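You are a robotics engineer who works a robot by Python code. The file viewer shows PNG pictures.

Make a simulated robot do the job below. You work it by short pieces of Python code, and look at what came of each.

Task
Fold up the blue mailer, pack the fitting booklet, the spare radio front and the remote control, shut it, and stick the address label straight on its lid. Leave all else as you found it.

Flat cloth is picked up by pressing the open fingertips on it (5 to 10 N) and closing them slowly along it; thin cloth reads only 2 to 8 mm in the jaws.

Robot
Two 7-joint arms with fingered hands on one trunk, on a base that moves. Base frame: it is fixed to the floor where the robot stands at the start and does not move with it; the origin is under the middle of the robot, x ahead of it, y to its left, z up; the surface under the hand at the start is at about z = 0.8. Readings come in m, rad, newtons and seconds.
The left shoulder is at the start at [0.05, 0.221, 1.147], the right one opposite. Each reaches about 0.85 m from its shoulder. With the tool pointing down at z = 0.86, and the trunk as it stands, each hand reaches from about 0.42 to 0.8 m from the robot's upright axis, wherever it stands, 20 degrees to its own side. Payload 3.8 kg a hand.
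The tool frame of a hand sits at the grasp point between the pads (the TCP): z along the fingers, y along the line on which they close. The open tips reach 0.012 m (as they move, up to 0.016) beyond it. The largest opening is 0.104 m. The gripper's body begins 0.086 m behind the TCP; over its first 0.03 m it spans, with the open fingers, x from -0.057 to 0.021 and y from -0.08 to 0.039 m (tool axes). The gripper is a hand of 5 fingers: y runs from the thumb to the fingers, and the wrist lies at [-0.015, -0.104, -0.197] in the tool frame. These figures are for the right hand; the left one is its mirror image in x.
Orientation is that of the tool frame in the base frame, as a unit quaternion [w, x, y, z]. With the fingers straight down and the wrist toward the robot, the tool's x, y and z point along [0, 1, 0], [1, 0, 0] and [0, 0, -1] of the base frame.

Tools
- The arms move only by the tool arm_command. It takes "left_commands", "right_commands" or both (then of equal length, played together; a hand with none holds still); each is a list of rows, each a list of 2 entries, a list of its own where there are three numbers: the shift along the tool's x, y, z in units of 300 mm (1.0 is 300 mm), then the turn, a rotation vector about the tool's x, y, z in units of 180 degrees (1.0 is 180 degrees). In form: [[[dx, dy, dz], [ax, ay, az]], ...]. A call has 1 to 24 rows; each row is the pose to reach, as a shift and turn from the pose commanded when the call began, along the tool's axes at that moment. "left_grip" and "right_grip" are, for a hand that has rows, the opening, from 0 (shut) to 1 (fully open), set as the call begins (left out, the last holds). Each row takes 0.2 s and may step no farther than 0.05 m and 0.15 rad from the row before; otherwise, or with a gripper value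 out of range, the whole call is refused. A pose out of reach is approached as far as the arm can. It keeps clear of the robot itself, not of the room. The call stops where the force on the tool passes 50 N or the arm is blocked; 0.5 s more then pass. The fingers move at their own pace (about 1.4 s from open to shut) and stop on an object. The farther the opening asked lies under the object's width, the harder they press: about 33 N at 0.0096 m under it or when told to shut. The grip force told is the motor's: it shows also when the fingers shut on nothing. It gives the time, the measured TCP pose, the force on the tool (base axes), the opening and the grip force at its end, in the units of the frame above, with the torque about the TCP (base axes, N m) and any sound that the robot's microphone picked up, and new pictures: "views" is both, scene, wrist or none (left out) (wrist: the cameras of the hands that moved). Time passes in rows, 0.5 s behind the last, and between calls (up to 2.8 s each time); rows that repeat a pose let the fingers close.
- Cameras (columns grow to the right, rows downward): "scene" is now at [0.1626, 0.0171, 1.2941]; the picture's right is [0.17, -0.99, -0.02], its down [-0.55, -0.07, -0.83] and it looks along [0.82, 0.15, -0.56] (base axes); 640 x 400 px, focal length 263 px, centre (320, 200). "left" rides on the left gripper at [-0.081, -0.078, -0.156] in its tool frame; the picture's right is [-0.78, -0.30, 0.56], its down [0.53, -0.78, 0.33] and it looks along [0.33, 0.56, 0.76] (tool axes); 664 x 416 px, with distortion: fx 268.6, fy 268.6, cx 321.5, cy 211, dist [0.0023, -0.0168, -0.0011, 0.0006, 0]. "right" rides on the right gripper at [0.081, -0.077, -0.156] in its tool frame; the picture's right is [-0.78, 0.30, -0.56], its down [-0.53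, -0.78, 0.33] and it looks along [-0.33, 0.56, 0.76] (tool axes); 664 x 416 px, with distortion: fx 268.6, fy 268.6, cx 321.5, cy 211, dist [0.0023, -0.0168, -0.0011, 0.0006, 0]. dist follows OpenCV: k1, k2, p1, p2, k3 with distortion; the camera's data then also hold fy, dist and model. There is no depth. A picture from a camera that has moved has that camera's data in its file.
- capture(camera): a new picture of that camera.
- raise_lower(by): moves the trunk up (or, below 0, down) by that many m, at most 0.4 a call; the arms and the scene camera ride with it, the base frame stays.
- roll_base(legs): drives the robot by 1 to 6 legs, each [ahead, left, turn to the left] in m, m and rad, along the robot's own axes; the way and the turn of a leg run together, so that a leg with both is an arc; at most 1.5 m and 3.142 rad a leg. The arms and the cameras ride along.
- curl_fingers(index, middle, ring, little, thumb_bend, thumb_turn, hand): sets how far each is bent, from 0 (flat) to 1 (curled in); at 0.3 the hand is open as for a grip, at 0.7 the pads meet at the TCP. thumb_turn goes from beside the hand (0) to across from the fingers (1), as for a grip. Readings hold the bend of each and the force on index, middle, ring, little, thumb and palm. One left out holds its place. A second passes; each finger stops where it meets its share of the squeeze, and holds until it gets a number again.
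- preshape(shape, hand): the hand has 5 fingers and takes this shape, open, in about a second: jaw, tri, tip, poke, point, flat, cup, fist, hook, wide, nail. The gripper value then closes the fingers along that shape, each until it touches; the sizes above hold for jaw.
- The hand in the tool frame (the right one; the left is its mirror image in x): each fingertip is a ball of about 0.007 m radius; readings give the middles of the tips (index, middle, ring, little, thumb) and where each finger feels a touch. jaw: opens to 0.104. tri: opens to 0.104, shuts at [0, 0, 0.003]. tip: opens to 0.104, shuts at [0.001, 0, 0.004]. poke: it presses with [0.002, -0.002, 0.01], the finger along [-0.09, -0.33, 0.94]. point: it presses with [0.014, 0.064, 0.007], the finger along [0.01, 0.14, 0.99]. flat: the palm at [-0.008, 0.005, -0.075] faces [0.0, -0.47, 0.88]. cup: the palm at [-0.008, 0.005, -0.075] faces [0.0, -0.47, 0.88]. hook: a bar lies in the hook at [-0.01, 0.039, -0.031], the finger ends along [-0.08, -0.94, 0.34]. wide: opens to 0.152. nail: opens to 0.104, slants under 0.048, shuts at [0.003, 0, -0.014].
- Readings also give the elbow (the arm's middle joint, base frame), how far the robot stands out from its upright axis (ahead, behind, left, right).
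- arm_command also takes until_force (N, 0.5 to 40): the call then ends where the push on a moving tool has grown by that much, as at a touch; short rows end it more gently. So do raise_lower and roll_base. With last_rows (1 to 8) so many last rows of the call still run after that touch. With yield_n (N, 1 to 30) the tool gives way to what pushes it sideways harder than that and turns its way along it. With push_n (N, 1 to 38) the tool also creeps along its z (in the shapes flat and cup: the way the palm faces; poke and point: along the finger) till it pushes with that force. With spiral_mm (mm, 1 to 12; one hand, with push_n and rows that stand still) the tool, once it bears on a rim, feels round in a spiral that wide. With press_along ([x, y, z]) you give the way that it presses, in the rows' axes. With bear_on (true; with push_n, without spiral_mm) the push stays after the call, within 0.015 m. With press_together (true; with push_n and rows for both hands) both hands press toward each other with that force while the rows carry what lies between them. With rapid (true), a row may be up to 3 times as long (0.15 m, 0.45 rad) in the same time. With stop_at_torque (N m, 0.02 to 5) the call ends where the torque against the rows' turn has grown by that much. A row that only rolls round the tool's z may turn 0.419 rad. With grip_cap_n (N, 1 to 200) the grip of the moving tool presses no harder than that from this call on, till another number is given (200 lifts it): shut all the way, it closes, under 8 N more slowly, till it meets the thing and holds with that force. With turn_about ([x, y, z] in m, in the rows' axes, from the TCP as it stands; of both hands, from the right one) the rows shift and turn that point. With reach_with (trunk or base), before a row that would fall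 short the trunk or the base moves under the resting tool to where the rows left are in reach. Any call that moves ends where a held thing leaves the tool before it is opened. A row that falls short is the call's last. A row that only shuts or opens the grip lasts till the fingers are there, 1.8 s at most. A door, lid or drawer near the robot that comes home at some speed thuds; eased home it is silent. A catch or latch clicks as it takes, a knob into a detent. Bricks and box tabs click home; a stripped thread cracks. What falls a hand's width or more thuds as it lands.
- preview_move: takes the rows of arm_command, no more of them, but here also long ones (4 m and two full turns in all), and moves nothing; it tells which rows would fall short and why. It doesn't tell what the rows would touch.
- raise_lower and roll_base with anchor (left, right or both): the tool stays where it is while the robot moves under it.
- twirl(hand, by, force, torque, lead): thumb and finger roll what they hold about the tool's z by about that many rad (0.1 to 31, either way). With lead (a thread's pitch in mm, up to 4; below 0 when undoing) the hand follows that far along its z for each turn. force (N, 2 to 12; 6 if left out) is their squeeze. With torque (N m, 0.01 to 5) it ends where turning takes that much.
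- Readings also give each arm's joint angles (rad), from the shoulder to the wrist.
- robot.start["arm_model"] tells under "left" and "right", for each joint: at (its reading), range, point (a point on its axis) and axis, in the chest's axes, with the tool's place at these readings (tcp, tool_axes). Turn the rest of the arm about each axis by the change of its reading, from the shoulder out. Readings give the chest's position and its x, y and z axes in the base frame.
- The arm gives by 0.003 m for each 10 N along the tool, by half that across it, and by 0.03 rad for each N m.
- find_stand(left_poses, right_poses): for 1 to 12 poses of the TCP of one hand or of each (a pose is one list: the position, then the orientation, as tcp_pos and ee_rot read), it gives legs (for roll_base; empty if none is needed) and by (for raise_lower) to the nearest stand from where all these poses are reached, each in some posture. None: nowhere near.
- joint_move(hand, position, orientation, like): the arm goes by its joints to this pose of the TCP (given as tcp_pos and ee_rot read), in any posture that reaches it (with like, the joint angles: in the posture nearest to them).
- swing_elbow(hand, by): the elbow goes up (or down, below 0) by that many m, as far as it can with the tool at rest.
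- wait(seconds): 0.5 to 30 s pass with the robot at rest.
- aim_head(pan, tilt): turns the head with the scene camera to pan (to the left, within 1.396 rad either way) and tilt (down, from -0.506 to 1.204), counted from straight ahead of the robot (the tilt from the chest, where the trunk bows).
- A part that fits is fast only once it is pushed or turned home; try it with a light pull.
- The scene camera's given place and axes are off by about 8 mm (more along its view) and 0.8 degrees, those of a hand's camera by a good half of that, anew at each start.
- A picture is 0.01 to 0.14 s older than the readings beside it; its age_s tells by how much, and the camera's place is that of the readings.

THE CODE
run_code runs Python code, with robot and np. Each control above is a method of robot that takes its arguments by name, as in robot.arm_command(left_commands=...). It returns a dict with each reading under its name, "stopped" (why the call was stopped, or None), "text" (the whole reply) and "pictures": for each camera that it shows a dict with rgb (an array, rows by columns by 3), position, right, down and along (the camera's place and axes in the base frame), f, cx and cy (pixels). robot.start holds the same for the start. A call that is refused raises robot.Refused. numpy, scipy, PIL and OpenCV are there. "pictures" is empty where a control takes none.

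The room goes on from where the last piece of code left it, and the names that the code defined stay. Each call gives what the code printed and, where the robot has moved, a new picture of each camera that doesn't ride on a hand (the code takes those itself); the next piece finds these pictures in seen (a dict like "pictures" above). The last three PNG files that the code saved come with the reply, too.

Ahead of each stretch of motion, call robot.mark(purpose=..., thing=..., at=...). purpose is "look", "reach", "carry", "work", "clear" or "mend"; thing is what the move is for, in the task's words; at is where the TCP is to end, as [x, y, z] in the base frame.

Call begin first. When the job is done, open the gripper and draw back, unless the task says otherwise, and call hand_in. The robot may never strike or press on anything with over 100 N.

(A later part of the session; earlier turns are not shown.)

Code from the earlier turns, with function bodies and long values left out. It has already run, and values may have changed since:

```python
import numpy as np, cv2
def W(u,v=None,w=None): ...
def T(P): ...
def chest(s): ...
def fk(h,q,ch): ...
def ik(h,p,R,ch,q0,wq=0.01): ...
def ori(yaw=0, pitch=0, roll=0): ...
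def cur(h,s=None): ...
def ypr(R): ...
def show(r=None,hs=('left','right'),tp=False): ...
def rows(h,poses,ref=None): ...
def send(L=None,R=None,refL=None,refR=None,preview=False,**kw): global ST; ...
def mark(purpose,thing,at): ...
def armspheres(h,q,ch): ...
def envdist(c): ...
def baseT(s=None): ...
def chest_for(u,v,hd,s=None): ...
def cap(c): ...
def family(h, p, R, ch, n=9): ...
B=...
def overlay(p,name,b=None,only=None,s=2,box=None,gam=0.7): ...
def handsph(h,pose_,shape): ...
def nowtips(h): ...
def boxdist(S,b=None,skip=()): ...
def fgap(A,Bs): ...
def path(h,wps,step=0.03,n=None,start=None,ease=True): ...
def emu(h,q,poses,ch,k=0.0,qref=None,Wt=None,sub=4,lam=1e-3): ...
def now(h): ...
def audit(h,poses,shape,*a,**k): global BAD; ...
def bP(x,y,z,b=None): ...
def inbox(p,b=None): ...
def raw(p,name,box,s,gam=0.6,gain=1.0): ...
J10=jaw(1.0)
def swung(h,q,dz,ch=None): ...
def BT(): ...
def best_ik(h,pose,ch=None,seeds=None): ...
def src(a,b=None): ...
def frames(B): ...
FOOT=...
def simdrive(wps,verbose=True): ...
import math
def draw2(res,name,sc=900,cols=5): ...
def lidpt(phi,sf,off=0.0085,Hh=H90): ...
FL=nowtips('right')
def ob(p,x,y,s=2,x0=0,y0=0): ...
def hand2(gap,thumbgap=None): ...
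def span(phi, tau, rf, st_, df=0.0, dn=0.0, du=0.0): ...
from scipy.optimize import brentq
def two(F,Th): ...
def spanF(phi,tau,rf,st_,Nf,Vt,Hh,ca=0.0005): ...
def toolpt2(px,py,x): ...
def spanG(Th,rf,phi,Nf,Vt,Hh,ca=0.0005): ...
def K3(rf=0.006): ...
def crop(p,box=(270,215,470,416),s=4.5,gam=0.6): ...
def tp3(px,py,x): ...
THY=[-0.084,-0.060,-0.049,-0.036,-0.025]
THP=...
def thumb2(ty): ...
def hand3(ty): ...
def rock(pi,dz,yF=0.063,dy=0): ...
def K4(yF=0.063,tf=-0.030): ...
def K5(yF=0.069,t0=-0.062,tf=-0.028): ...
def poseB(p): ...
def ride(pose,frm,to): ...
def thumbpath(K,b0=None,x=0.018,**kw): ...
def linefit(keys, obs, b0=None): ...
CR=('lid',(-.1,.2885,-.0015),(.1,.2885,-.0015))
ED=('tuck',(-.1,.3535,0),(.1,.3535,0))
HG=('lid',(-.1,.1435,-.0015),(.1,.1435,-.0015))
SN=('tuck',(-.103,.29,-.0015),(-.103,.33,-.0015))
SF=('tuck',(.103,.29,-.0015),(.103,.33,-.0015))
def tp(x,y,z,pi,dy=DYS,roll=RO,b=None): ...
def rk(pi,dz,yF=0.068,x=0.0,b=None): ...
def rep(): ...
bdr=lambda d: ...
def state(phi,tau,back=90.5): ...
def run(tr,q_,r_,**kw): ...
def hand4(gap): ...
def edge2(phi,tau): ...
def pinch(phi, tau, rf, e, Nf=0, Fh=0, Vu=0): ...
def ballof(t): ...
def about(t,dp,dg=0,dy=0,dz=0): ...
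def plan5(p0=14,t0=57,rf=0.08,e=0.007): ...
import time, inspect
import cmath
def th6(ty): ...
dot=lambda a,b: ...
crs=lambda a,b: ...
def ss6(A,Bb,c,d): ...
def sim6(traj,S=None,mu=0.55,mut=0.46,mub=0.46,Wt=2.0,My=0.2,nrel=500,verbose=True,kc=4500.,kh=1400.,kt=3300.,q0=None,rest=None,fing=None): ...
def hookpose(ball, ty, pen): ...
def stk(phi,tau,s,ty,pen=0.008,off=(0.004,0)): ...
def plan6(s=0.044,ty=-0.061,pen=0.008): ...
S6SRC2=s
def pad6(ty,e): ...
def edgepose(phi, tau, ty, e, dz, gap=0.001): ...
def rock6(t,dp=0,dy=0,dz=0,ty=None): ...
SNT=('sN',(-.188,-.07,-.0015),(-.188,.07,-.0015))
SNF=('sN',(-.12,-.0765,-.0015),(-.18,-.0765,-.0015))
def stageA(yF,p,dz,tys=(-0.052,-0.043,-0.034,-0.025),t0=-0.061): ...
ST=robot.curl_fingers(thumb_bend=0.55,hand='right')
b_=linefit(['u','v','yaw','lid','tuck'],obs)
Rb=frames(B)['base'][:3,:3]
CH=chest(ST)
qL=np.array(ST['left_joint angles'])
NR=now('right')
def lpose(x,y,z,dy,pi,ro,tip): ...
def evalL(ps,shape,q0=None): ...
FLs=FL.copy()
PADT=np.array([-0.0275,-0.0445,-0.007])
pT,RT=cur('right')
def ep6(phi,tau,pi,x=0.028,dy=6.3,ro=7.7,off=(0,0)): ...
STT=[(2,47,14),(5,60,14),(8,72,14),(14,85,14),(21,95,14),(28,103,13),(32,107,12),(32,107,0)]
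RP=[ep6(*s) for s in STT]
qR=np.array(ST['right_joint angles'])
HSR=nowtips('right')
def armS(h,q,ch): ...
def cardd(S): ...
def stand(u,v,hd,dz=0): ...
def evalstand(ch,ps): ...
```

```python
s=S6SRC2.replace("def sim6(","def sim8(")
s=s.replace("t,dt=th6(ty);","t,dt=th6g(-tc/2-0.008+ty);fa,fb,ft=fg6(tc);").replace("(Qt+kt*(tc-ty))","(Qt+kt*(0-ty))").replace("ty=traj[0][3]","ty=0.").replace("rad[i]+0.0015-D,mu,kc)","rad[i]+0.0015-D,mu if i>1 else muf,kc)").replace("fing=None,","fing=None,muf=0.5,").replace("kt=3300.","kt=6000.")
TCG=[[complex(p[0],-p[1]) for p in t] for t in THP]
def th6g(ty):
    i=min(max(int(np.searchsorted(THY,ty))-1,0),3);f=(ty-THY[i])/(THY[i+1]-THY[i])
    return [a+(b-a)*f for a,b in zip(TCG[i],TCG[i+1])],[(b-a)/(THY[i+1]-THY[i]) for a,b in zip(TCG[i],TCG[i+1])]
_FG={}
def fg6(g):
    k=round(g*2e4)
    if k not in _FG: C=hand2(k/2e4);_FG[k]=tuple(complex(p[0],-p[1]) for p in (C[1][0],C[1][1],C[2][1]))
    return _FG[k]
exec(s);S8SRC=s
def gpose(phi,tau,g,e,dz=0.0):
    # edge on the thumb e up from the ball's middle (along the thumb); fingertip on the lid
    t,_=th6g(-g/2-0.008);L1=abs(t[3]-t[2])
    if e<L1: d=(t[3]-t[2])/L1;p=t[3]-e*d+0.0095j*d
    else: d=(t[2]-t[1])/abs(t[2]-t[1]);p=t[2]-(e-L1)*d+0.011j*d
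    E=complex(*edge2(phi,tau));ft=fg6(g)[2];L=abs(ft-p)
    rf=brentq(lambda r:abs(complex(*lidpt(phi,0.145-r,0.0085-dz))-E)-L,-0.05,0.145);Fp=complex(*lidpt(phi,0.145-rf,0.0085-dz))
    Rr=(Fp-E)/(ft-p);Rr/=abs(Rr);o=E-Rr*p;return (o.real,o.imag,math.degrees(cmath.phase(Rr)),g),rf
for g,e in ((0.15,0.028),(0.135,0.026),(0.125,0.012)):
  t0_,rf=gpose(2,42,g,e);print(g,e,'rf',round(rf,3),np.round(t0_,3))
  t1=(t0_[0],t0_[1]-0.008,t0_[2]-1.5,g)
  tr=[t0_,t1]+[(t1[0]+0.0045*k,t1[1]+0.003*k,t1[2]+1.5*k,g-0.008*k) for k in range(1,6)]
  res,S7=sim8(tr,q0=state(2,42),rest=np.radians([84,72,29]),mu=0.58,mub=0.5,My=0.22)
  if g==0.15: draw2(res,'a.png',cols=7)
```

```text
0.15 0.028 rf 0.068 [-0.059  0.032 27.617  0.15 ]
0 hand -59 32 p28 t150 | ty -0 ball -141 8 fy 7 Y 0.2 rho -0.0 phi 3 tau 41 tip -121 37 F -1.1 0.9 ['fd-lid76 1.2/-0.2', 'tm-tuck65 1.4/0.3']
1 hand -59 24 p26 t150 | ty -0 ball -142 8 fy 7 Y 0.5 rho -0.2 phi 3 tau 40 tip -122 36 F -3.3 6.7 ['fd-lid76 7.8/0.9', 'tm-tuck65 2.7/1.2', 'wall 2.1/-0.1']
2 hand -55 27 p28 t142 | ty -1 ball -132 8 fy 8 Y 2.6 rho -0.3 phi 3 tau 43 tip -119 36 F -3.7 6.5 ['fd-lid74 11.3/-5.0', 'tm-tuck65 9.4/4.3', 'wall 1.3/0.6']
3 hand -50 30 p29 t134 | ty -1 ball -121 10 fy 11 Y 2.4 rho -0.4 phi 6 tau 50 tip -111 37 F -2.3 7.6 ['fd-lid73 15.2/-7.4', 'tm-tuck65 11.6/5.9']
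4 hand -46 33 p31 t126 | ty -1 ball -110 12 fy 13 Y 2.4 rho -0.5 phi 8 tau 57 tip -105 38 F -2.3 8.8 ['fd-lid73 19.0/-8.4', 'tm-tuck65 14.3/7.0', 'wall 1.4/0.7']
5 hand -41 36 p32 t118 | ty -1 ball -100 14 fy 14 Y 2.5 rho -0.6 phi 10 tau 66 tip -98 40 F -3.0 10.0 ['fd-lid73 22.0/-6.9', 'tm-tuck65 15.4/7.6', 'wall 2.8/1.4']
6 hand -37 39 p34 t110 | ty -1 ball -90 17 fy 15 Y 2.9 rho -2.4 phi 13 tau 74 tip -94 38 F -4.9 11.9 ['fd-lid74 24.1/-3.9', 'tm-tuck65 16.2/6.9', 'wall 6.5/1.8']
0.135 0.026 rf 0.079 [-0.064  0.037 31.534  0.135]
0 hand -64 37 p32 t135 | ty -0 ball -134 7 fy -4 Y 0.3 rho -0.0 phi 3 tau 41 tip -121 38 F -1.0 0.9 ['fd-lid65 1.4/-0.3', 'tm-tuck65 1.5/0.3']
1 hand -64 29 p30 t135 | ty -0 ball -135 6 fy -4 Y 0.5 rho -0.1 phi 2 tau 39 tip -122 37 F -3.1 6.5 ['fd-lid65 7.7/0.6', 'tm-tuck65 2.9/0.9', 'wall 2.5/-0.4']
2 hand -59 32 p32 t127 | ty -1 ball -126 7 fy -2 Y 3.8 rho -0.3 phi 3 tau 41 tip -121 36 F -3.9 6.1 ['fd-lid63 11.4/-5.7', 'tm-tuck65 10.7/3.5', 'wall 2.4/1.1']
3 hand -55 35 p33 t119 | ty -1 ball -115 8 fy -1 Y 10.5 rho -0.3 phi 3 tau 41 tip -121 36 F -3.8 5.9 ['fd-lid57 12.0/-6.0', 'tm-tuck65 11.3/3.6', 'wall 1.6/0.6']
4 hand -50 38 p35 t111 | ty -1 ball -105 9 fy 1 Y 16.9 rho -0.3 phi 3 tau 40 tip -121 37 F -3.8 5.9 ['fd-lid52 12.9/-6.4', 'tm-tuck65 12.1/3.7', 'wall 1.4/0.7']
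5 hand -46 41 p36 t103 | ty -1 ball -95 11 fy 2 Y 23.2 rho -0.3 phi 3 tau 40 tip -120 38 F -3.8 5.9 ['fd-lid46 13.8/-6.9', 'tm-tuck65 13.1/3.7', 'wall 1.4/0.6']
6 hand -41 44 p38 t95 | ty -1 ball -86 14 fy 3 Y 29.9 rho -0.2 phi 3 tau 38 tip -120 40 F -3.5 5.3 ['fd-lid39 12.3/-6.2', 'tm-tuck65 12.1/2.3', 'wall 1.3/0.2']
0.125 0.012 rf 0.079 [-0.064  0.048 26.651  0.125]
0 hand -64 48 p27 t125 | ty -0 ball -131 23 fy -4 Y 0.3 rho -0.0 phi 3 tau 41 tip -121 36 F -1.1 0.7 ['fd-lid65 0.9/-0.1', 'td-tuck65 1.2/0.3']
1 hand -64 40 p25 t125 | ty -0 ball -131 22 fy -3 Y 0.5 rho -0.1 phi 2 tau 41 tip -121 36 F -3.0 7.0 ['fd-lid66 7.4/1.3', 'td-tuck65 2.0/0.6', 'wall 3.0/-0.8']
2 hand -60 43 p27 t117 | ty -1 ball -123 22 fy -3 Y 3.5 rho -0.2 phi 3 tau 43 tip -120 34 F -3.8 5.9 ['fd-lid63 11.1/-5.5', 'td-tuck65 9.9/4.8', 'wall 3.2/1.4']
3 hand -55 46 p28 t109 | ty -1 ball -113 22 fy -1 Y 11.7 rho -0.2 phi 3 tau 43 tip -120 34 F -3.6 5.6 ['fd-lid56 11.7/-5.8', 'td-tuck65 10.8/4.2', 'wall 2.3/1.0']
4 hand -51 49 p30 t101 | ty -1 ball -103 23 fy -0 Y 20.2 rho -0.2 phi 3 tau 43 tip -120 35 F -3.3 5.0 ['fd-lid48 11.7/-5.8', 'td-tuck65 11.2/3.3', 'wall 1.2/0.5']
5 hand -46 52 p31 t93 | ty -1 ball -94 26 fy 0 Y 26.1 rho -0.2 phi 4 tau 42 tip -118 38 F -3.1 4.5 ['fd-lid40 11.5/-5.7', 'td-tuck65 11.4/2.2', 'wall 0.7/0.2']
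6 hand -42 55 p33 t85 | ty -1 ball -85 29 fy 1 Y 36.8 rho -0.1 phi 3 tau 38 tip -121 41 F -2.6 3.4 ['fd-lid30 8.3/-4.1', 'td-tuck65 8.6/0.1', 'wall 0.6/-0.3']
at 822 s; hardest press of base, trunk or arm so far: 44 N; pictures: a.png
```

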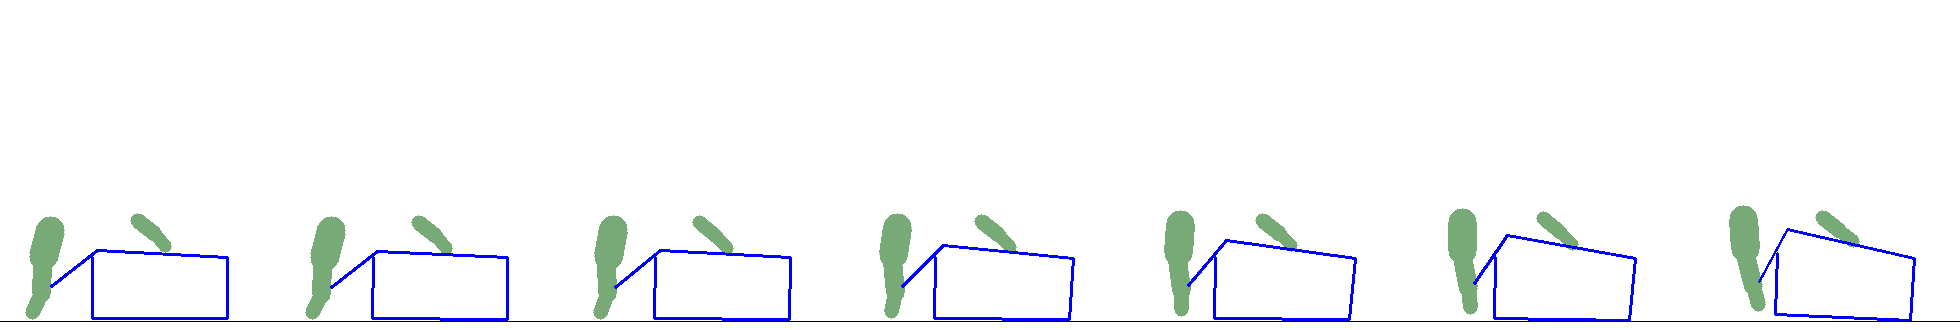

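```python
FLAT=FL.copy();FLAT[4]=[0.042,0.005,-0.06]
RS=[handsph('right',p,HSR) for p in RP[:7]]
BS=[dict(B,back=90,lid=90-s[0],tuck=s[1]) for s in STT[:7]]
def lid_clear(ps,shape):
    S=[s for s in handsph('left',ps,shape) if not s[2].startswith(('f0',))]
    return min(boxdist(S,BS[-1],()).values())
for xa,dy,pi,ro in ((-0.05,-25,-12,0),(-0.05,-35,-12,0),(-0.05,-35,-5,0),(-0.06,-25,-5,0),(-0.06,-25,-12,-10),(-0.06,-15,-10,-15),(-0.06,-15,-5,-20)):
    ps=lpose(xa,0.086,0.066,dy,pi,ro,FL[0]);S=handsph('left',ps,FLAT)
    print((xa,dy,pi,ro),'lid',lid_clear(ps,FLAT),'other',min(fgap(S,r_) for r_ in RS),'wrist',(ps[0]+ps[1]@[0.015,-0.104,-0.197]).round(3),'mid',inbox(ps[0]+ps[1]@(FL[1]*[-1,1,1])).round(3))
    for st_ in ((0.16,-0.612,86,0.03),): print('     ',evalstand(stand(*st_),ps))
```

```text
(-0.05, -25, -12, 0) lid (-0.019, 'thenar') other (0.014, 'cam', 'cam') wrist [-0.002 -0.016  0.277] mid [-0.068  0.1    0.056]
      L e0.000 j4 0.97 card (-0.015, 'fore') swung (0.013, 'fore') q [ 1.3  0.5 -1.4  1.   1.1 -1.   0.6] | R e0.000 j4 1.12 c0.054 ; e0.000 j4 0.87 c0.054 ; e0.000 j4 0.42 c0.041
(-0.05, -35, -12, 0) lid (-0.011, 'thenar') other (0.02, 'cam', 'cam') wrist [-0.029 -0.007  0.277] mid [-0.065  0.103  0.056]
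      L e0.000 j4 0.91 card (-0.011, 'fore') swung (0.017, 'fore') q [ 1.3  0.5 -1.5  0.9  1.2 -0.9  0.3] | R e0.000 j4 1.12 c0.054 ; e0.000 j4 0.87 c0.054 ; e0.000 j4 0.42 c0.041
(-0.05, -35, -5, 0) lid (-0.009, 'thenar') other (0.014, 'cam', 'cam') wrist [-0.035 -0.03   0.256] mid [-0.065  0.104  0.057]
      L e0.000 j4 1.04 card (-0.033, 'fore') swung (-0.008, 'fore') q [ 1.2  0.6 -1.4  1.   1.1 -0.8  0.4] | R e0.000 j4 1.12 c0.054 ; e0.000 j4 0.87 c0.054 ; e0.000 j4 0.42 c0.041
(-0.06, -25, -5, 0) lid (-0.018, 'thenar') other (0.002, 'cam', 'cam') wrist [-0.014 -0.044  0.256] mid [-0.078  0.101  0.057]
      L e0.000 j4 1.13 card (-0.031, 'fore') swung (-0.015, 'fore') q [ 1.2  0.6 -1.3  1.1  0.9 -0.9  0.7] | R e0.000 j4 1.12 c0.054 ; e0.000 j4 0.87 c0.054 ; e0.000 j4 0.42 c0.041
(-0.06, -25, -12, -10) lid (-0.011, 'thumb') other (0.034, 'cam', 'cam') wrist [-0.047 -0.016  0.269] mid [-0.076  0.099  0.053]
      L e0.000 j4 0.98 card (-0.023, 'fore') swung (0.003, 'fore') q [ 1.2  0.5 -1.4  1.   1.3 -0.9  0.4] | R e0.000 j4 1.12 c0.054 ; e0.000 j4 0.87 c0.054 ; e0.000 j4 0.42 c0.041
(-0.06, -15, -10, -15) lid (-0.014, 'thenar') other (0.026, 'cam', 'cam') wrist [-0.035 -0.036  0.257] mid [-0.077  0.096  0.051]
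      L e0.000 j4 1.09 card (-0.034, 'fore') swung (-0.016, 'fore') q [ 1.1  0.6 -1.3  1.1  1.1 -0.9  0.7] | R e0.000 j4 1.12 c0.054 ; e0.000 j4 0.87 c0.054 ; e0.000 j4 0.42 c0.041
(-0.06, -15, -5, -20) lid (-0.017, 'thenar') other (0.022, 'cam', 'cam') wrist [-0.044 -0.054  0.235] mid [-0.076  0.097  0.05 ]
      L e0.000 j4 1.16 card (-0.026, 'fore') swung (-0.024, 'fore') q [ 1.   0.6 -1.2  1.2  1.  -0.7  0.8] | R e0.000 j4 1.12 c0.054 ; e0.000 j4 0.87 c0.054 ; e0.000 j4 0.42 c0.041
at 822 s; hardest press of base, trunk or arm so far: 44 N; pictures: none, as the robot has not moved
```

```python
for xa,dy,pi,ro in ((-0.045,-28,-20,0),(-0.045,-28,-25,0),(-0.05,-20,-25,-3),(-0.045,-35,-20,0)):
    ps=lpose(xa,0.086,0.064,dy,pi,ro,FL[0]);S=handsph('left',ps,FLAT)
    print((xa,dy,pi,ro),'lid',lid_clear(ps,FLAT),'other',min(fgap(S,r_) for r_ in RS),'wrist',(ps[0]+ps[1]@[0.015,-0.104,-0.197]).round(3),'tips',[inbox(ps[0]+ps[1]@(t*[-1,1,1])).round(3).tolist() for t in FL[1:4]])
    for st_ in ((0.16,-0.612,86,0.0),(0.16,-0.612,86,0.03),(0.2,-0.612,86,0.02)): print('     ',evalstand(stand(*st_),ps))
```

```text
(-0.045, -28, -20, 0) lid (-0.006, 'thumb') other (0.022, 'f0', 'f0tip') wrist [-0.001  0.018  0.295] tips [[-0.063, 0.1, 0.054], [-0.083, 0.108, 0.062], [-0.103, 0.098, 0.08]]
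      L e0.000 j4 0.76 card (-0.007, 'fore') swung (0.027, 'fore') q [ 1.4  0.4 -1.6  0.8  1.4 -1.1  0.4] | R e0.000 j4 1.21 c0.054 ; e0.000 j4 0.95 c0.058 ; e0.000 j4 0.58 c0.045
      L e0.000 j4 0.68 card (0.008, 'fore') swung (0.042, 'fore') q [ 1.4  0.3 -1.7  0.7  1.5 -1.   0.3] | R e0.000 j4 1.12 c0.054 ; e0.000 j4 0.87 c0.054 ; e0.000 j4 0.42 c0.041
      L e0.000 j4 0.74 card (0.001, 'fore') swung (0.035, 'fore') q [ 1.4  0.4 -1.6  0.7  1.4 -1.1  0.3] | R e0.000 j4 1.07 c0.054 ; e0.000 j4 0.78 c0.057 ; e0.003 j4 0.19 c0.039
(-0.045, -28, -25, 0) lid (0.004, 'thumb') other (0.02, 'f0', 'f0tip') wrist [0.002 0.038 0.305] tips [[-0.064, 0.099, 0.053], [-0.084, 0.108, 0.062], [-0.103, 0.099, 0.081]]
      L e0.000 j4 0.49 card (0.017, 'fore') swung (0.051, 'fore') q [ 1.6  0.2 -2.1  0.5  2.  -1.1  0.2] | R e0.000 j4 1.21 c0.054 ; e0.000 j4 0.95 c0.058 ; e0.000 j4 0.58 c0.045
      L e0.000 j4 0.31 card (0.039, 'fore') swung (0.057, 'fore') q [ 1.6  0.  -2.6  0.3  2.6 -1.   0. ] | R e0.000 j4 1.12 c0.054 ; e0.000 j4 0.87 c0.054 ; e0.000 j4 0.42 c0.041
      L e0.000 j4 0.47 card (0.026, 'fore') swung (0.059, 'fore') q [ 1.6  0.2 -2.2  0.5  2.1 -1.   0.1] | R e0.000 j4 1.07 c0.054 ; e0.000 j4 0.78 c0.057 ; e0.003 j4 0.19 c0.039
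(-0.05, -20, -25, -3) lid (0.004, 'f1') other (0.021, 'thumbtip', 'f0') wrist [-0.     0.032  0.304] tips [[-0.07, 0.096, 0.052], [-0.091, 0.102, 0.059], [-0.11, 0.092, 0.078]]
      L e0.000 j4 0.61 card (0.009, 'fore') swung (0.042, 'fore') q [ 1.5  0.3 -1.8  0.6  1.7 -1.1  0.4] | R e0.000 j4 1.21 c0.054 ; e0.000 j4 0.95 c0.058 ; e0.000 j4 0.58 c0.045
      L e0.000 j4 0.50 card (0.025, 'fore') swung (0.059, 'fore') q [ 1.5  0.2 -2.1  0.5  2.  -1.   0.3] | R e0.000 j4 1.12 c0.054 ; e0.000 j4 0.87 c0.054 ; e0.000 j4 0.42 c0.041
      L e0.000 j4 0.59 card (0.016, 'fore') swung (0.05, 'fore') q [ 1.5  0.3 -1.8  0.6  1.7 -1.1  0.3] | R e0.000 j4 1.07 c0.054 ; e0.000 j4 0.78 c0.057 ; e0.003 j4 0.19 c0.039
(-0.045, -35, -20, 0) lid (-0.004, 'thumb') other (0.024, 'f0', 'f0tip') wrist [-0.016  0.025  0.295] tips [[-0.061, 0.102, 0.054], [-0.08, 0.112, 0.062], [-0.101, 0.105, 0.08]]
      L e0.000 j4 0.70 card (-0.003, 'fore') swung (0.031, 'fore') q [ 1.5  0.4 -1.6  0.7  1.5 -1.1  0.2] | R e0.000 j4 1.21 c0.054 ; e0.000 j4 0.95 c0.058 ; e0.000 j4 0.58 c0.045
      L e0.000 j4 0.61 card (0.012, 'fore') swung (0.046, 'fore') q [ 1.5  0.3 -1.8  0.6  1.7 -1.   0.1] | R e0.000 j4 1.12 c0.054 ; e0.000 j4 0.87 c0.054 ; e0.000 j4 0.42 c0.041
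      L e0.000 j4 0.67 card (0.005, 'fore') swung (0.039, 'fore') q [ 1.5  0.4 -1.7  0.7  1.6 -1.   0.1] | R e0.000 j4 1.07 c0.054 ; e0.000 j4 0.78 c0.057 ; e0.003 j4 0.19 c0.039
at 822 s; hardest press of base, trunk or arm so far: 44 N; pictures: none, as the robot has not moved
```

```python
STN=(0.17,-0.613,86.5);legs=simdrive([STN]);print(legs)
ch=stand(*STN,0.025);qL=np.array(ST['left_joint angles'])
pA=lpose(-0.047,0.086,0.064,-26,-21,0,FL[0])
a,A,_,_=fk('left',qL,ch);p0=(T(a),BT().T@A);print(p0[0].round(3),ypr(p0[1]))
for sw in (0,0.05,0.1):
    q0=swung('left',qL,sw,ch)
    WP=[(np.array([-0.03,0.03,0.27]),ori(82,5,0)),(pA[0]+[0,0,0.06],pA[1]),pA]
    P_=path('left',WP,step=0.035,start=p0)
    print(sw,q0.round(2),len(P_));S,q2=audit('left',P_,FLAT,bs=B,ch=ch,q0=q0,other=NR)
    print('   elbow',T(fk('left',q2,ch)[2][3]).round(3))
```

```text
{'shelf': (0.031, '', 0), 'top': (0.193, '', 14), 'rear v': (-0.995, '', 0), 'wall': (0.231, 'rf1tip', 14), 'handle': (0.496, 'lf3tip', 14), 'card': (0.066, 'rwrist', 0), 'table': (0.015, 'rthumbtip', 14), 'box': (0.003, 'rf1tip', 14), 'card2': (0.379, 'relbow', 0)}
[[0.019197602804742486, 0.07151240162126545, -0.2304696005171499]]
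[-0.032 -0.052  0.417] [84.9 62.   0.1]
0 [ 0.39  1.03 -0.29  2.35 -0.18 -0.83  1.17] 16
left err 0.000 {'card': (0.008, 'fore', 15), 'other': (0.031, 'thumbtip', 'f0', 15), 'back': (0.004, 'f0tip', 15), 'lid': (0.004, 'f0tip', 15)} min|j6| 0.86 limit j4 0.19 q [ 1.2   0.24 -0.9   0.65  0.81 -1.25  0.23]
   elbow [-0.083 -0.297  0.331]
0.05 [ 0.55  1.21 -0.49  2.35 -0.23 -0.87  1.4 ] 16
left err 0.000 {'card': (0.011, 'fore', 15), 'other': (0.031, 'thumbtip', 'f0', 15), 'back': (0.004, 'f0tip', 15), 'lid': (0.004, 'f0tip', 15)} min|j6| 0.88 limit j4 0.19 q [ 1.23  0.26 -1.    0.65  0.9  -1.23  0.25]
   elbow [-0.087 -0.295  0.336]
0.1 [ 0.97  1.35 -0.95  2.35 -0.27 -0.91  1.6 ] 16
left err 0.000 {'card': (0.021, 'fore', 15), 'other': (0.031, 'thumbtip', 'f0', 15), 'back': (0.004, 'f0tip', 15), 'lid': (0.004, 'f0tip', 15)} min|j6| 0.89 limit j4 0.19 q [ 1.3   0.29 -1.23  0.65  1.11 -1.17  0.29]
   elbow [-0.094 -0.291  0.35 ]
at 822 s; hardest press of base, trunk or arm so far: 44 N; pictures: none, as the robot has not moved
```

```python
mark('reach','blue mailer hinge',pA[0])
ST=robot.roll_base(legs=legs,anchor='right');print(ST['stopped'],baseT());show();rep()
if not ST['stopped']:
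    ST=robot.raise_lower(by=0.025,anchor='right');show();rep();print(ST['right_joint angles'],ST['left_joint angles'],ST['chest position'])
    ST=robot.preshape(shape='flat',hand='left');print(nowtips('left'),ST['left_bend'])
```

```text
None [ 0.16702056 -0.60775309 86.81338503]
t 824.4 stopped: None []
  left [-0.0319 -0.0534  0.392 ] [84.9 62.   0.2] F [ 0.3 -0.1  0.7] gap 0.0384 ff [0.1, 0.0, 0.0, 0.0, 0.0, 0.0] elb [-0.29 -0.48  0.28] []
  right [0.1382 0.0023 0.0364] [115.9  14.4   7.7] F [ 2.2 -2.3  9.7] gap 0.1398 ff [0.1, 4.6, 6.8, 0.0, 4.3, 0.0] elb [ 0.45 -0.36  0.24] [('right_touch', [None, [-0.012, 0.1053, -0.0164], [-0.0306, 0.0972, -0.0211], None, [-0.0264, -0.0437, -0.0062]])]
  tips [[0.0028, 0.0231, 0.0788], [0.0236, 0.0159, 0.0784], [0.0286, -0.1256, 0.0206]] thumb tool [-0.0287 -0.0527 -0.0026] touch [[0.0029, 0.0221, 0.075], [0.0225, 0.0152, 0.075], [0.0263, -0.1179, 0.0265]] Fbox [ 1.3 -2.9  9.7]
t 825.5 stopped: None []
  left [-0.0319 -0.0515  0.4172] [85.1 61.9  0.2] F [-0.4  0.5 -0.3] gap 0.0384 ff [0.1, 0.0, 0.0, 0.0, 0.0, 0.0] elb [-0.21 -0.49  0.21] []
  right [0.138  0.0034 0.0391] [115.9  15.7   7.7] F [ 1.7 -1.3  5.2] gap 0.1392 ff [0.0, 4.2, 3.6, 0.0, 5.0, 0.0] elb [ 0.44 -0.37  0.26] [('right_touch', [None, [-0.0115, 0.1012, -0.0117], [-0.0285, 0.0949, -0.016], None, [-0.0298, -0.0445, -0.0026]])]
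  tips [[0.0027, 0.02, 0.0781], [0.0203, 0.0133, 0.0788], [0.0287, -0.1222, 0.0226]] thumb tool [-0.0289 -0.0507 -0.0026] touch [[0.0025, 0.0195, 0.0744], [0.0204, 0.0142, 0.0745], [0.0291, -0.1162, 0.0242]] Fbox [ 1.2 -1.8  5.2]
[0.916, 0.22, -1.168, 1.114, 0.565, -0.541, 0.543] [0.267, 0.593, -0.08, 2.327, -0.026, -0.784, 0.62] [0.5156, -0.6229, 1.2422]
[[ 0.0121  0.0951 -0.0218]
 [-0.0111  0.0992 -0.0123]
 [-0.0317  0.0905 -0.0166]
 [-0.0536  0.0715 -0.0321]
 [ 0.0446  0.054  -0.046 ]] [0.02, 0.05, 0.07, 0.08, 0.34, 0.18]
at 826 s; hardest press of base, trunk or arm so far: 44 N; pictures: scene
```

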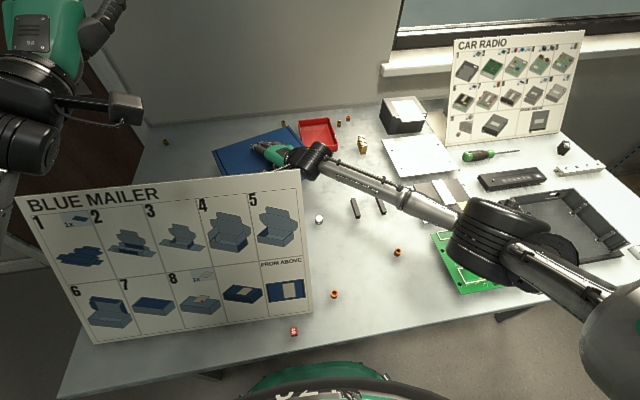

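```python
FLAT=nowtips('left');CH=chest(ST);qL=np.array(ST['left_joint angles']);NR=now('right')
pr=cap('right');ps=cap('scene');pL=cap('left')
raw(pr,'r.png',(0,0,664,416),2);raw(pL,'l.png',(0,0,664,416),2)
for xa,dy,pi,ro in ((-0.047,-26,-21,0),(-0.055,-26,-21,0),(-0.055,-35,-21,0),(-0.05,-40,-21,0),(-0.055,-30,-21,-10)):
    ps_=lpose(xa,0.086,0.064,dy,pi,ro,FLAT[0]);S=handsph('left',ps_,FLAT)
    print((xa,dy,pi,ro),'lid',lid_clear(ps_,FLAT),'other',min(fgap(S,r_) for r_ in RS),'tips',[inbox(ps_[0]+ps_[1]@(t*[-1,1,1])).round(3).tolist() for t in FLAT[1:]]);print('   ',evalstand(CH,ps_))
```

```text
(-0.047, -26, -21, 0) lid (0.002, 'thumbtip') other (-0.002, 'thumbtip', 'f0tip') tips [[-0.068, 0.097, 0.054], [-0.089, 0.1, 0.061], [-0.114, 0.098, 0.082], [-0.031, 0.045, 0.101]]
    L e0.000 j4 0.53 card (0.018, 'fore') swung (0.051, 'fore') q [ 1.5  0.2 -2.   0.5  1.8 -1.   0.3] | R e0.000 j4 1.10 c0.054 ; e0.000 j4 0.82 c0.054 ; e0.001 j4 0.20 c0.036
(-0.055, -26, -21, 0) lid (0.002, 'thumbtip') other (0.005, 'thumbtip', 'f0tip') tips [[-0.076, 0.097, 0.054], [-0.097, 0.1, 0.061], [-0.122, 0.098, 0.082], [-0.039, 0.045, 0.101]]
    L e0.000 j4 0.59 card (0.014, 'fore') swung (0.048, 'fore') q [ 1.5  0.3 -1.8  0.6  1.7 -1.   0.3] | R e0.000 j4 1.10 c0.054 ; e0.000 j4 0.82 c0.054 ; e0.001 j4 0.20 c0.036
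(-0.055, -35, -21, 0) lid (0.001, 'thumbtip') other (0.011, 'thumbtip', 'f0tip') tips [[-0.074, 0.1, 0.054], [-0.094, 0.106, 0.061], [-0.119, 0.109, 0.082], [-0.045, 0.043, 0.101]]
    L e0.000 j4 0.47 card (0.022, 'fore') swung (0.055, 'fore') q [ 1.5  0.2 -2.2  0.5  2.2 -0.9 -0. ] | R e0.000 j4 1.10 c0.054 ; e0.000 j4 0.82 c0.054 ; e0.001 j4 0.20 c0.036
(-0.05, -40, -21, 0) lid (0.001, 'thumbtip') other (0.01, 'thumbtip', 'f0tip') tips [[-0.068, 0.101, 0.054], [-0.088, 0.109, 0.061], [-0.112, 0.114, 0.082], [-0.044, 0.042, 0.101]]
    L e0.000 j4 0.20 card (0.039, 'fore') swung (0.041, 'fore') q [ 1.5  0.1 -2.6  0.2  2.6 -1.  -0.3] | R e0.000 j4 1.10 c0.054 ; e0.000 j4 0.82 c0.054 ; e0.001 j4 0.20 c0.036
(-0.055, -30, -21, -10) lid (0.006, 'f1') other (0.014, 'thumbtip', 'f0tip') tips [[-0.073, 0.097, 0.05], [-0.095, 0.102, 0.053], [-0.123, 0.104, 0.07], [-0.048, 0.048, 0.106]]
    L e0.000 j4 0.36 card (0.022, 'fore') swung (0.047, 'fore') q [ 1.5  0.2 -2.5  0.4  2.7 -0.9 -0.2] | R e0.000 j4 1.10 c0.054 ; e0.000 j4 0.82 c0.054 ; e0.001 j4 0.20 c0.036
at 826 s; hardest press of base, trunk or arm so far: 44 N; pictures: r.png, l.png
```

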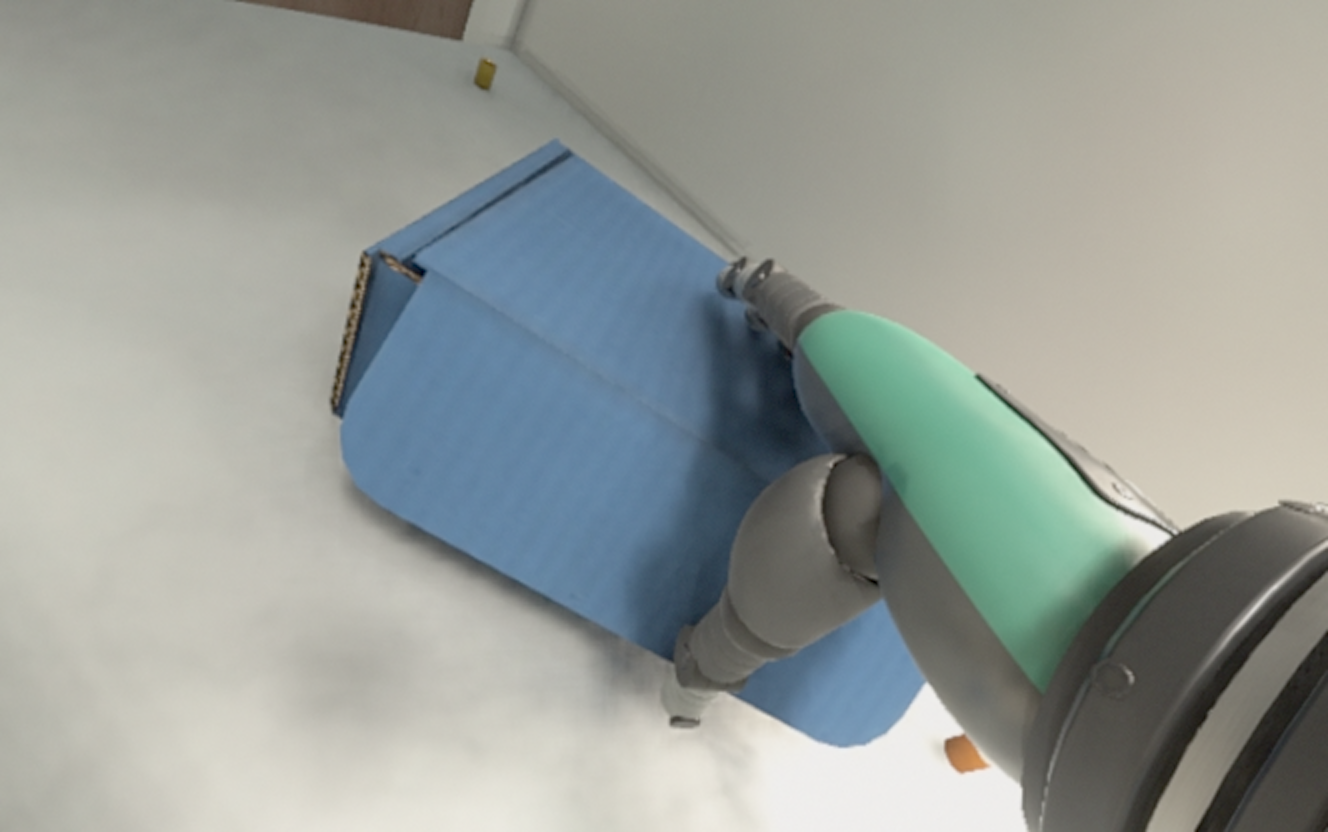

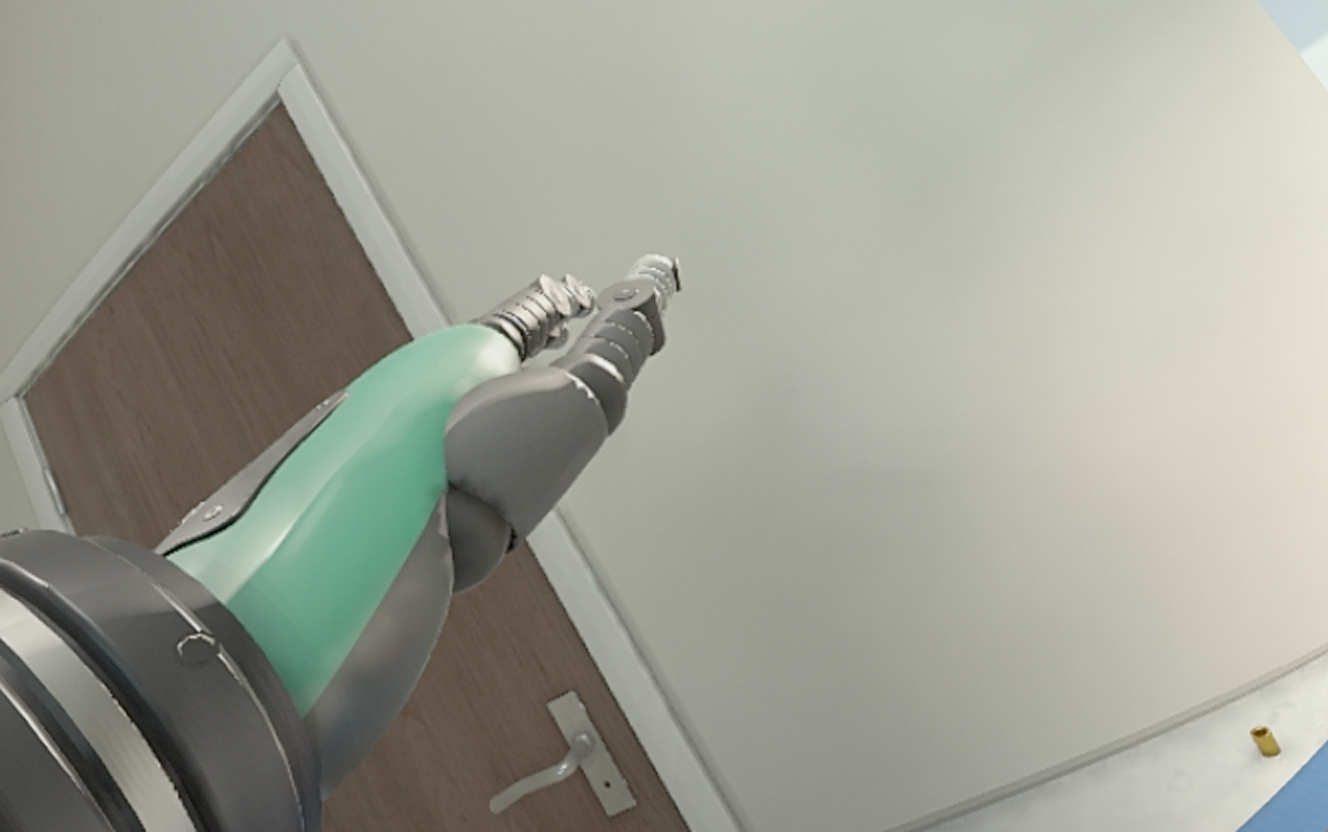

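```python
obs=[ob(pr,400,508)+ED,ob(pr,640,640)+ED,ob(pr,790,724)+ED,ob(pr,380,346)+SN,ob(pr,910,700)+SF,ob(pr,620,186)+HG,ob(pr,700,244)+HG,ob(pr,390,236)+SNT,ob(pr,530,155)+SNT,ob(pr,343,340)+SNF,ob(pr,500,319)+CR,ob(pr,680,424)+CR]
b_=linefit(['u','v','yaw','lid','tuck'],obs);B.update(b_);Rb=frames(B)['base'][:3,:3]; bx,by,bz=Rb.T;rep()
pA=lpose(-0.056,0.089,0.063,-29,-20,-3,FLAT[0]);pH=(pA[0]+[0,-0.004,0.045],pA[1])
WP=[(np.array([-0.025,0.035,0.30]),ori(83,12,0)),(pA[0]+[0,-0.01,0.11],ori(B['yaw']+61,-14,-2)),pH]
P_=path('left',WP,step=0.035);print(len(P_))
S,q2=audit('left',P_,FLAT,bs=B,other=NR);print(BAD,T(fk('left',q2,CH)[2][3]).round(3))
Q=emu('left',qL,P_,CH,sub=2);print([cardd(armS('left',q,CH))[0] for q in Q]);print([round(float(T(fk('left',q,CH)[2][3])[2]),2) for q in Q])
r=robot.preview_move(left_commands=rows('left',P_+[pA]));print(r['text'])
```

```text
{'u': np.float64(0.1178), 'v': np.float64(0.0737), 'yaw': np.float64(19.3877), 'lid': np.float64(86.4947), 'tuck': np.float64(58.5834)} [-0.8 -0.6  0.2  0.  -1.7 -1.3 -1.1 -1.  -0.4  0.2  2.7 -1.4]
  tips [[0.0018, 0.0228, 0.078], [0.0194, 0.0161, 0.0787], [0.0281, -0.1194, 0.0225]] thumb tool [-0.0289 -0.0507 -0.0026] touch [[0.0011, 0.0218, 0.0734], [0.0195, 0.016, 0.0737], [0.0277, -0.1141, 0.0238]] Fbox [0.7 0.  5.5]
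15
left err 0.000 {'card': (0.017, 'fore', 14)} min|j6| 0.85 limit j4 0.22 q [ 1.13  0.23 -0.58  0.75  0.65 -1.39  0.09]
[] [-0.091 -0.306  0.325]
[0.102, 0.11, 0.105, 0.098, 0.091, 0.083, 0.076, 0.071, 0.064, 0.055, 0.045, 0.037, 0.029, 0.02, 0.017]
[0.22, 0.23, 0.25, 0.26, 0.27, 0.28, 0.28, 0.29, 0.3, 0.3, 0.3, 0.31, 0.32, 0.32, 0.32]
every row is in reach
left fingertips at the last pose, as now bent (base frame): [[0.796, 0.099, 0.865], [0.78, 0.114, 0.852], [0.759, 0.123, 0.859], [0.734, 0.129, 0.879], [0.801, 0.056, 0.903]]
at 826 s; hardest press of base, trunk or arm so far: 44 N; pictures: scene
```

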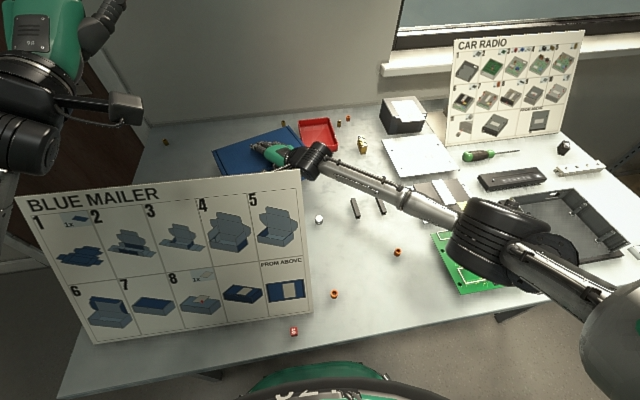

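```python
pH=(pA[0]+[0,-0.006,0.075],ori(B['yaw']+61,-18,-3))
P_=path('left',[(np.array([-0.025,0.035,0.30]),ori(83,12,0)),pH],step=0.035)
S,q2=audit('left',P_,FLAT,bs=B,other=NR);assert not BAD
mark('reach','blue mailer hinge',pA[0])
r=send(L=P_);show();rep();CH=chest(ST);qL=np.array(ST['left_joint angles']);print(qL,cardd(armS('left',qL,CH)))
for sw in (0,0.04,0.07):
    q0=swung('left',qL,sw,CH);print(sw,q0.round(2));audit('left',path('left',[pA],step=0.02),FLAT,bs=B,q0=q0,other=now('right'))
```

```text
left err 0.000 {'card': (0.025, 'fore', 12)} min|j6| 0.86 limit j4 0.22 q [ 1.11  0.28 -0.57  0.9   0.65 -1.46  0.14]
t 829.6 stopped: None []
  left [0.0072 0.0371 0.1533] [ 80.5 -18.   -2.8] F [-0.1  0.3  0.7] gap 0.0002 ff [0.0, 0.0, 0.0, 0.1, 0.1, 0.0] elb [-0.1  -0.31  0.32] []
  right [0.138  0.0031 0.0392] [115.7  15.7   7.7] F [ 1.  -0.3  6.3] gap 0.1387 ff [0.1, 4.3, 3.5, 0.0, 4.3, 0.0] elb [ 0.44 -0.37  0.26] [('right_touch', [None, [-0.0123, 0.1017, -0.011], [-0.0276, 0.0926, -0.016], None, [-0.0287, -0.0441, -0.0024]])]
  tips [[0.0016, 0.0218, 0.0789], [0.0194, 0.016, 0.0789], [0.0281, -0.1195, 0.0227]] thumb tool [-0.0289 -0.0507 -0.0026] touch [[0.0023, 0.0229, 0.0738], [0.0188, 0.0146, 0.0741], [0.0274, -0.1132, 0.0243]] Fbox [ 0.8 -0.6  6.3]
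[ 1.107  0.271 -0.553  0.901  0.63  -1.466  0.133] (0.025, 'fore')
0 [ 1.11  0.27 -0.55  0.9   0.63 -1.47  0.13]
left err 0.000 {'back': (0.007, 'f0tip', 3), 'lid': (0.007, 'f0tip', 3), 'card': (0.002, 'fore', 4), 'other': (0.03, 'thumbtip', 'f0tip', 4)} min|j6| 1.26 limit j4 0.54 q [ 1.13  0.17 -0.57  0.57  0.62 -1.26  0.03]
0.04 [ 1.28  0.43 -1.05  0.9   1.05 -1.32  0.27]
left err 0.000 {'back': (0.007, 'f0tip', 3), 'lid': (0.007, 'f0tip', 3), 'card': (0.017, 'fore', 4), 'other': (0.03, 'thumbtip', 'f0tip', 4)} min|j6| 1.16 limit j4 0.54 q [ 1.24  0.27 -1.06  0.57  1.06 -1.16  0.12]
0.07 [ 1.42  0.47 -1.37  0.9   1.31 -1.21  0.32]
left err 0.000 {'back': (0.007, 'f0tip', 3), 'lid': (0.007, 'f0tip', 3), 'card': (0.028, 'fore', 4), 'other': (0.03, 'thumbtip', 'f0tip', 4)} min|j6| 1.09 limit j4 0.54 q [ 1.33  0.3  -1.37  0.57  1.33 -1.09  0.16]
at 830 s; hardest press of base, trunk or arm so far: 44 N; pictures: scene
```

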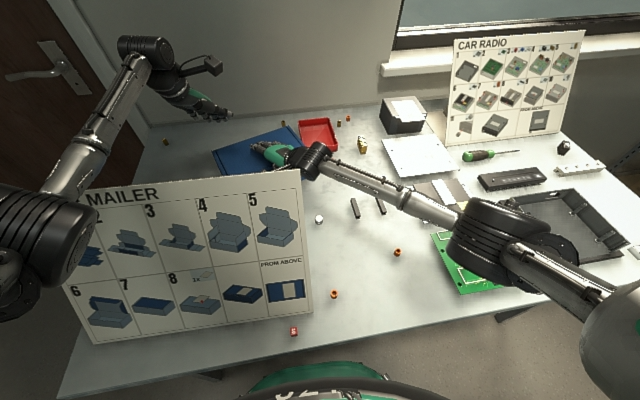

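```python
ST=robot.swing_elbow(hand='left',by=0.07);show(hs=('left',));CH=chest(ST);qL=np.array(ST['left_joint angles']);print(qL,cardd(armS('left',qL,CH)))
pL=cap('left');pr=cap('right');overlay(pL,'lo.png',only=['lid','tuck','front','sN','sF']);overlay(pr,'ro.png',only=['lid','tuck','front','sN','sF'])
```

```text
t 831.3 stopped: None []
  left [0.0066 0.0379 0.1523] [ 80.7 -17.9  -2.9] F [-0.6  0.2 -0.3] gap 0.0002 ff [0.0, 0.0, 0.0, 0.0, 0.0, 0.0] elb [-0.15 -0.3   0.39] []
[ 1.405  0.475 -1.351  0.904  1.29  -1.21   0.318] (0.069, 'fore')
at 831 s; hardest press of base, trunk or arm so far: 44 N; pictures: scene, lo.png, ro.png
```

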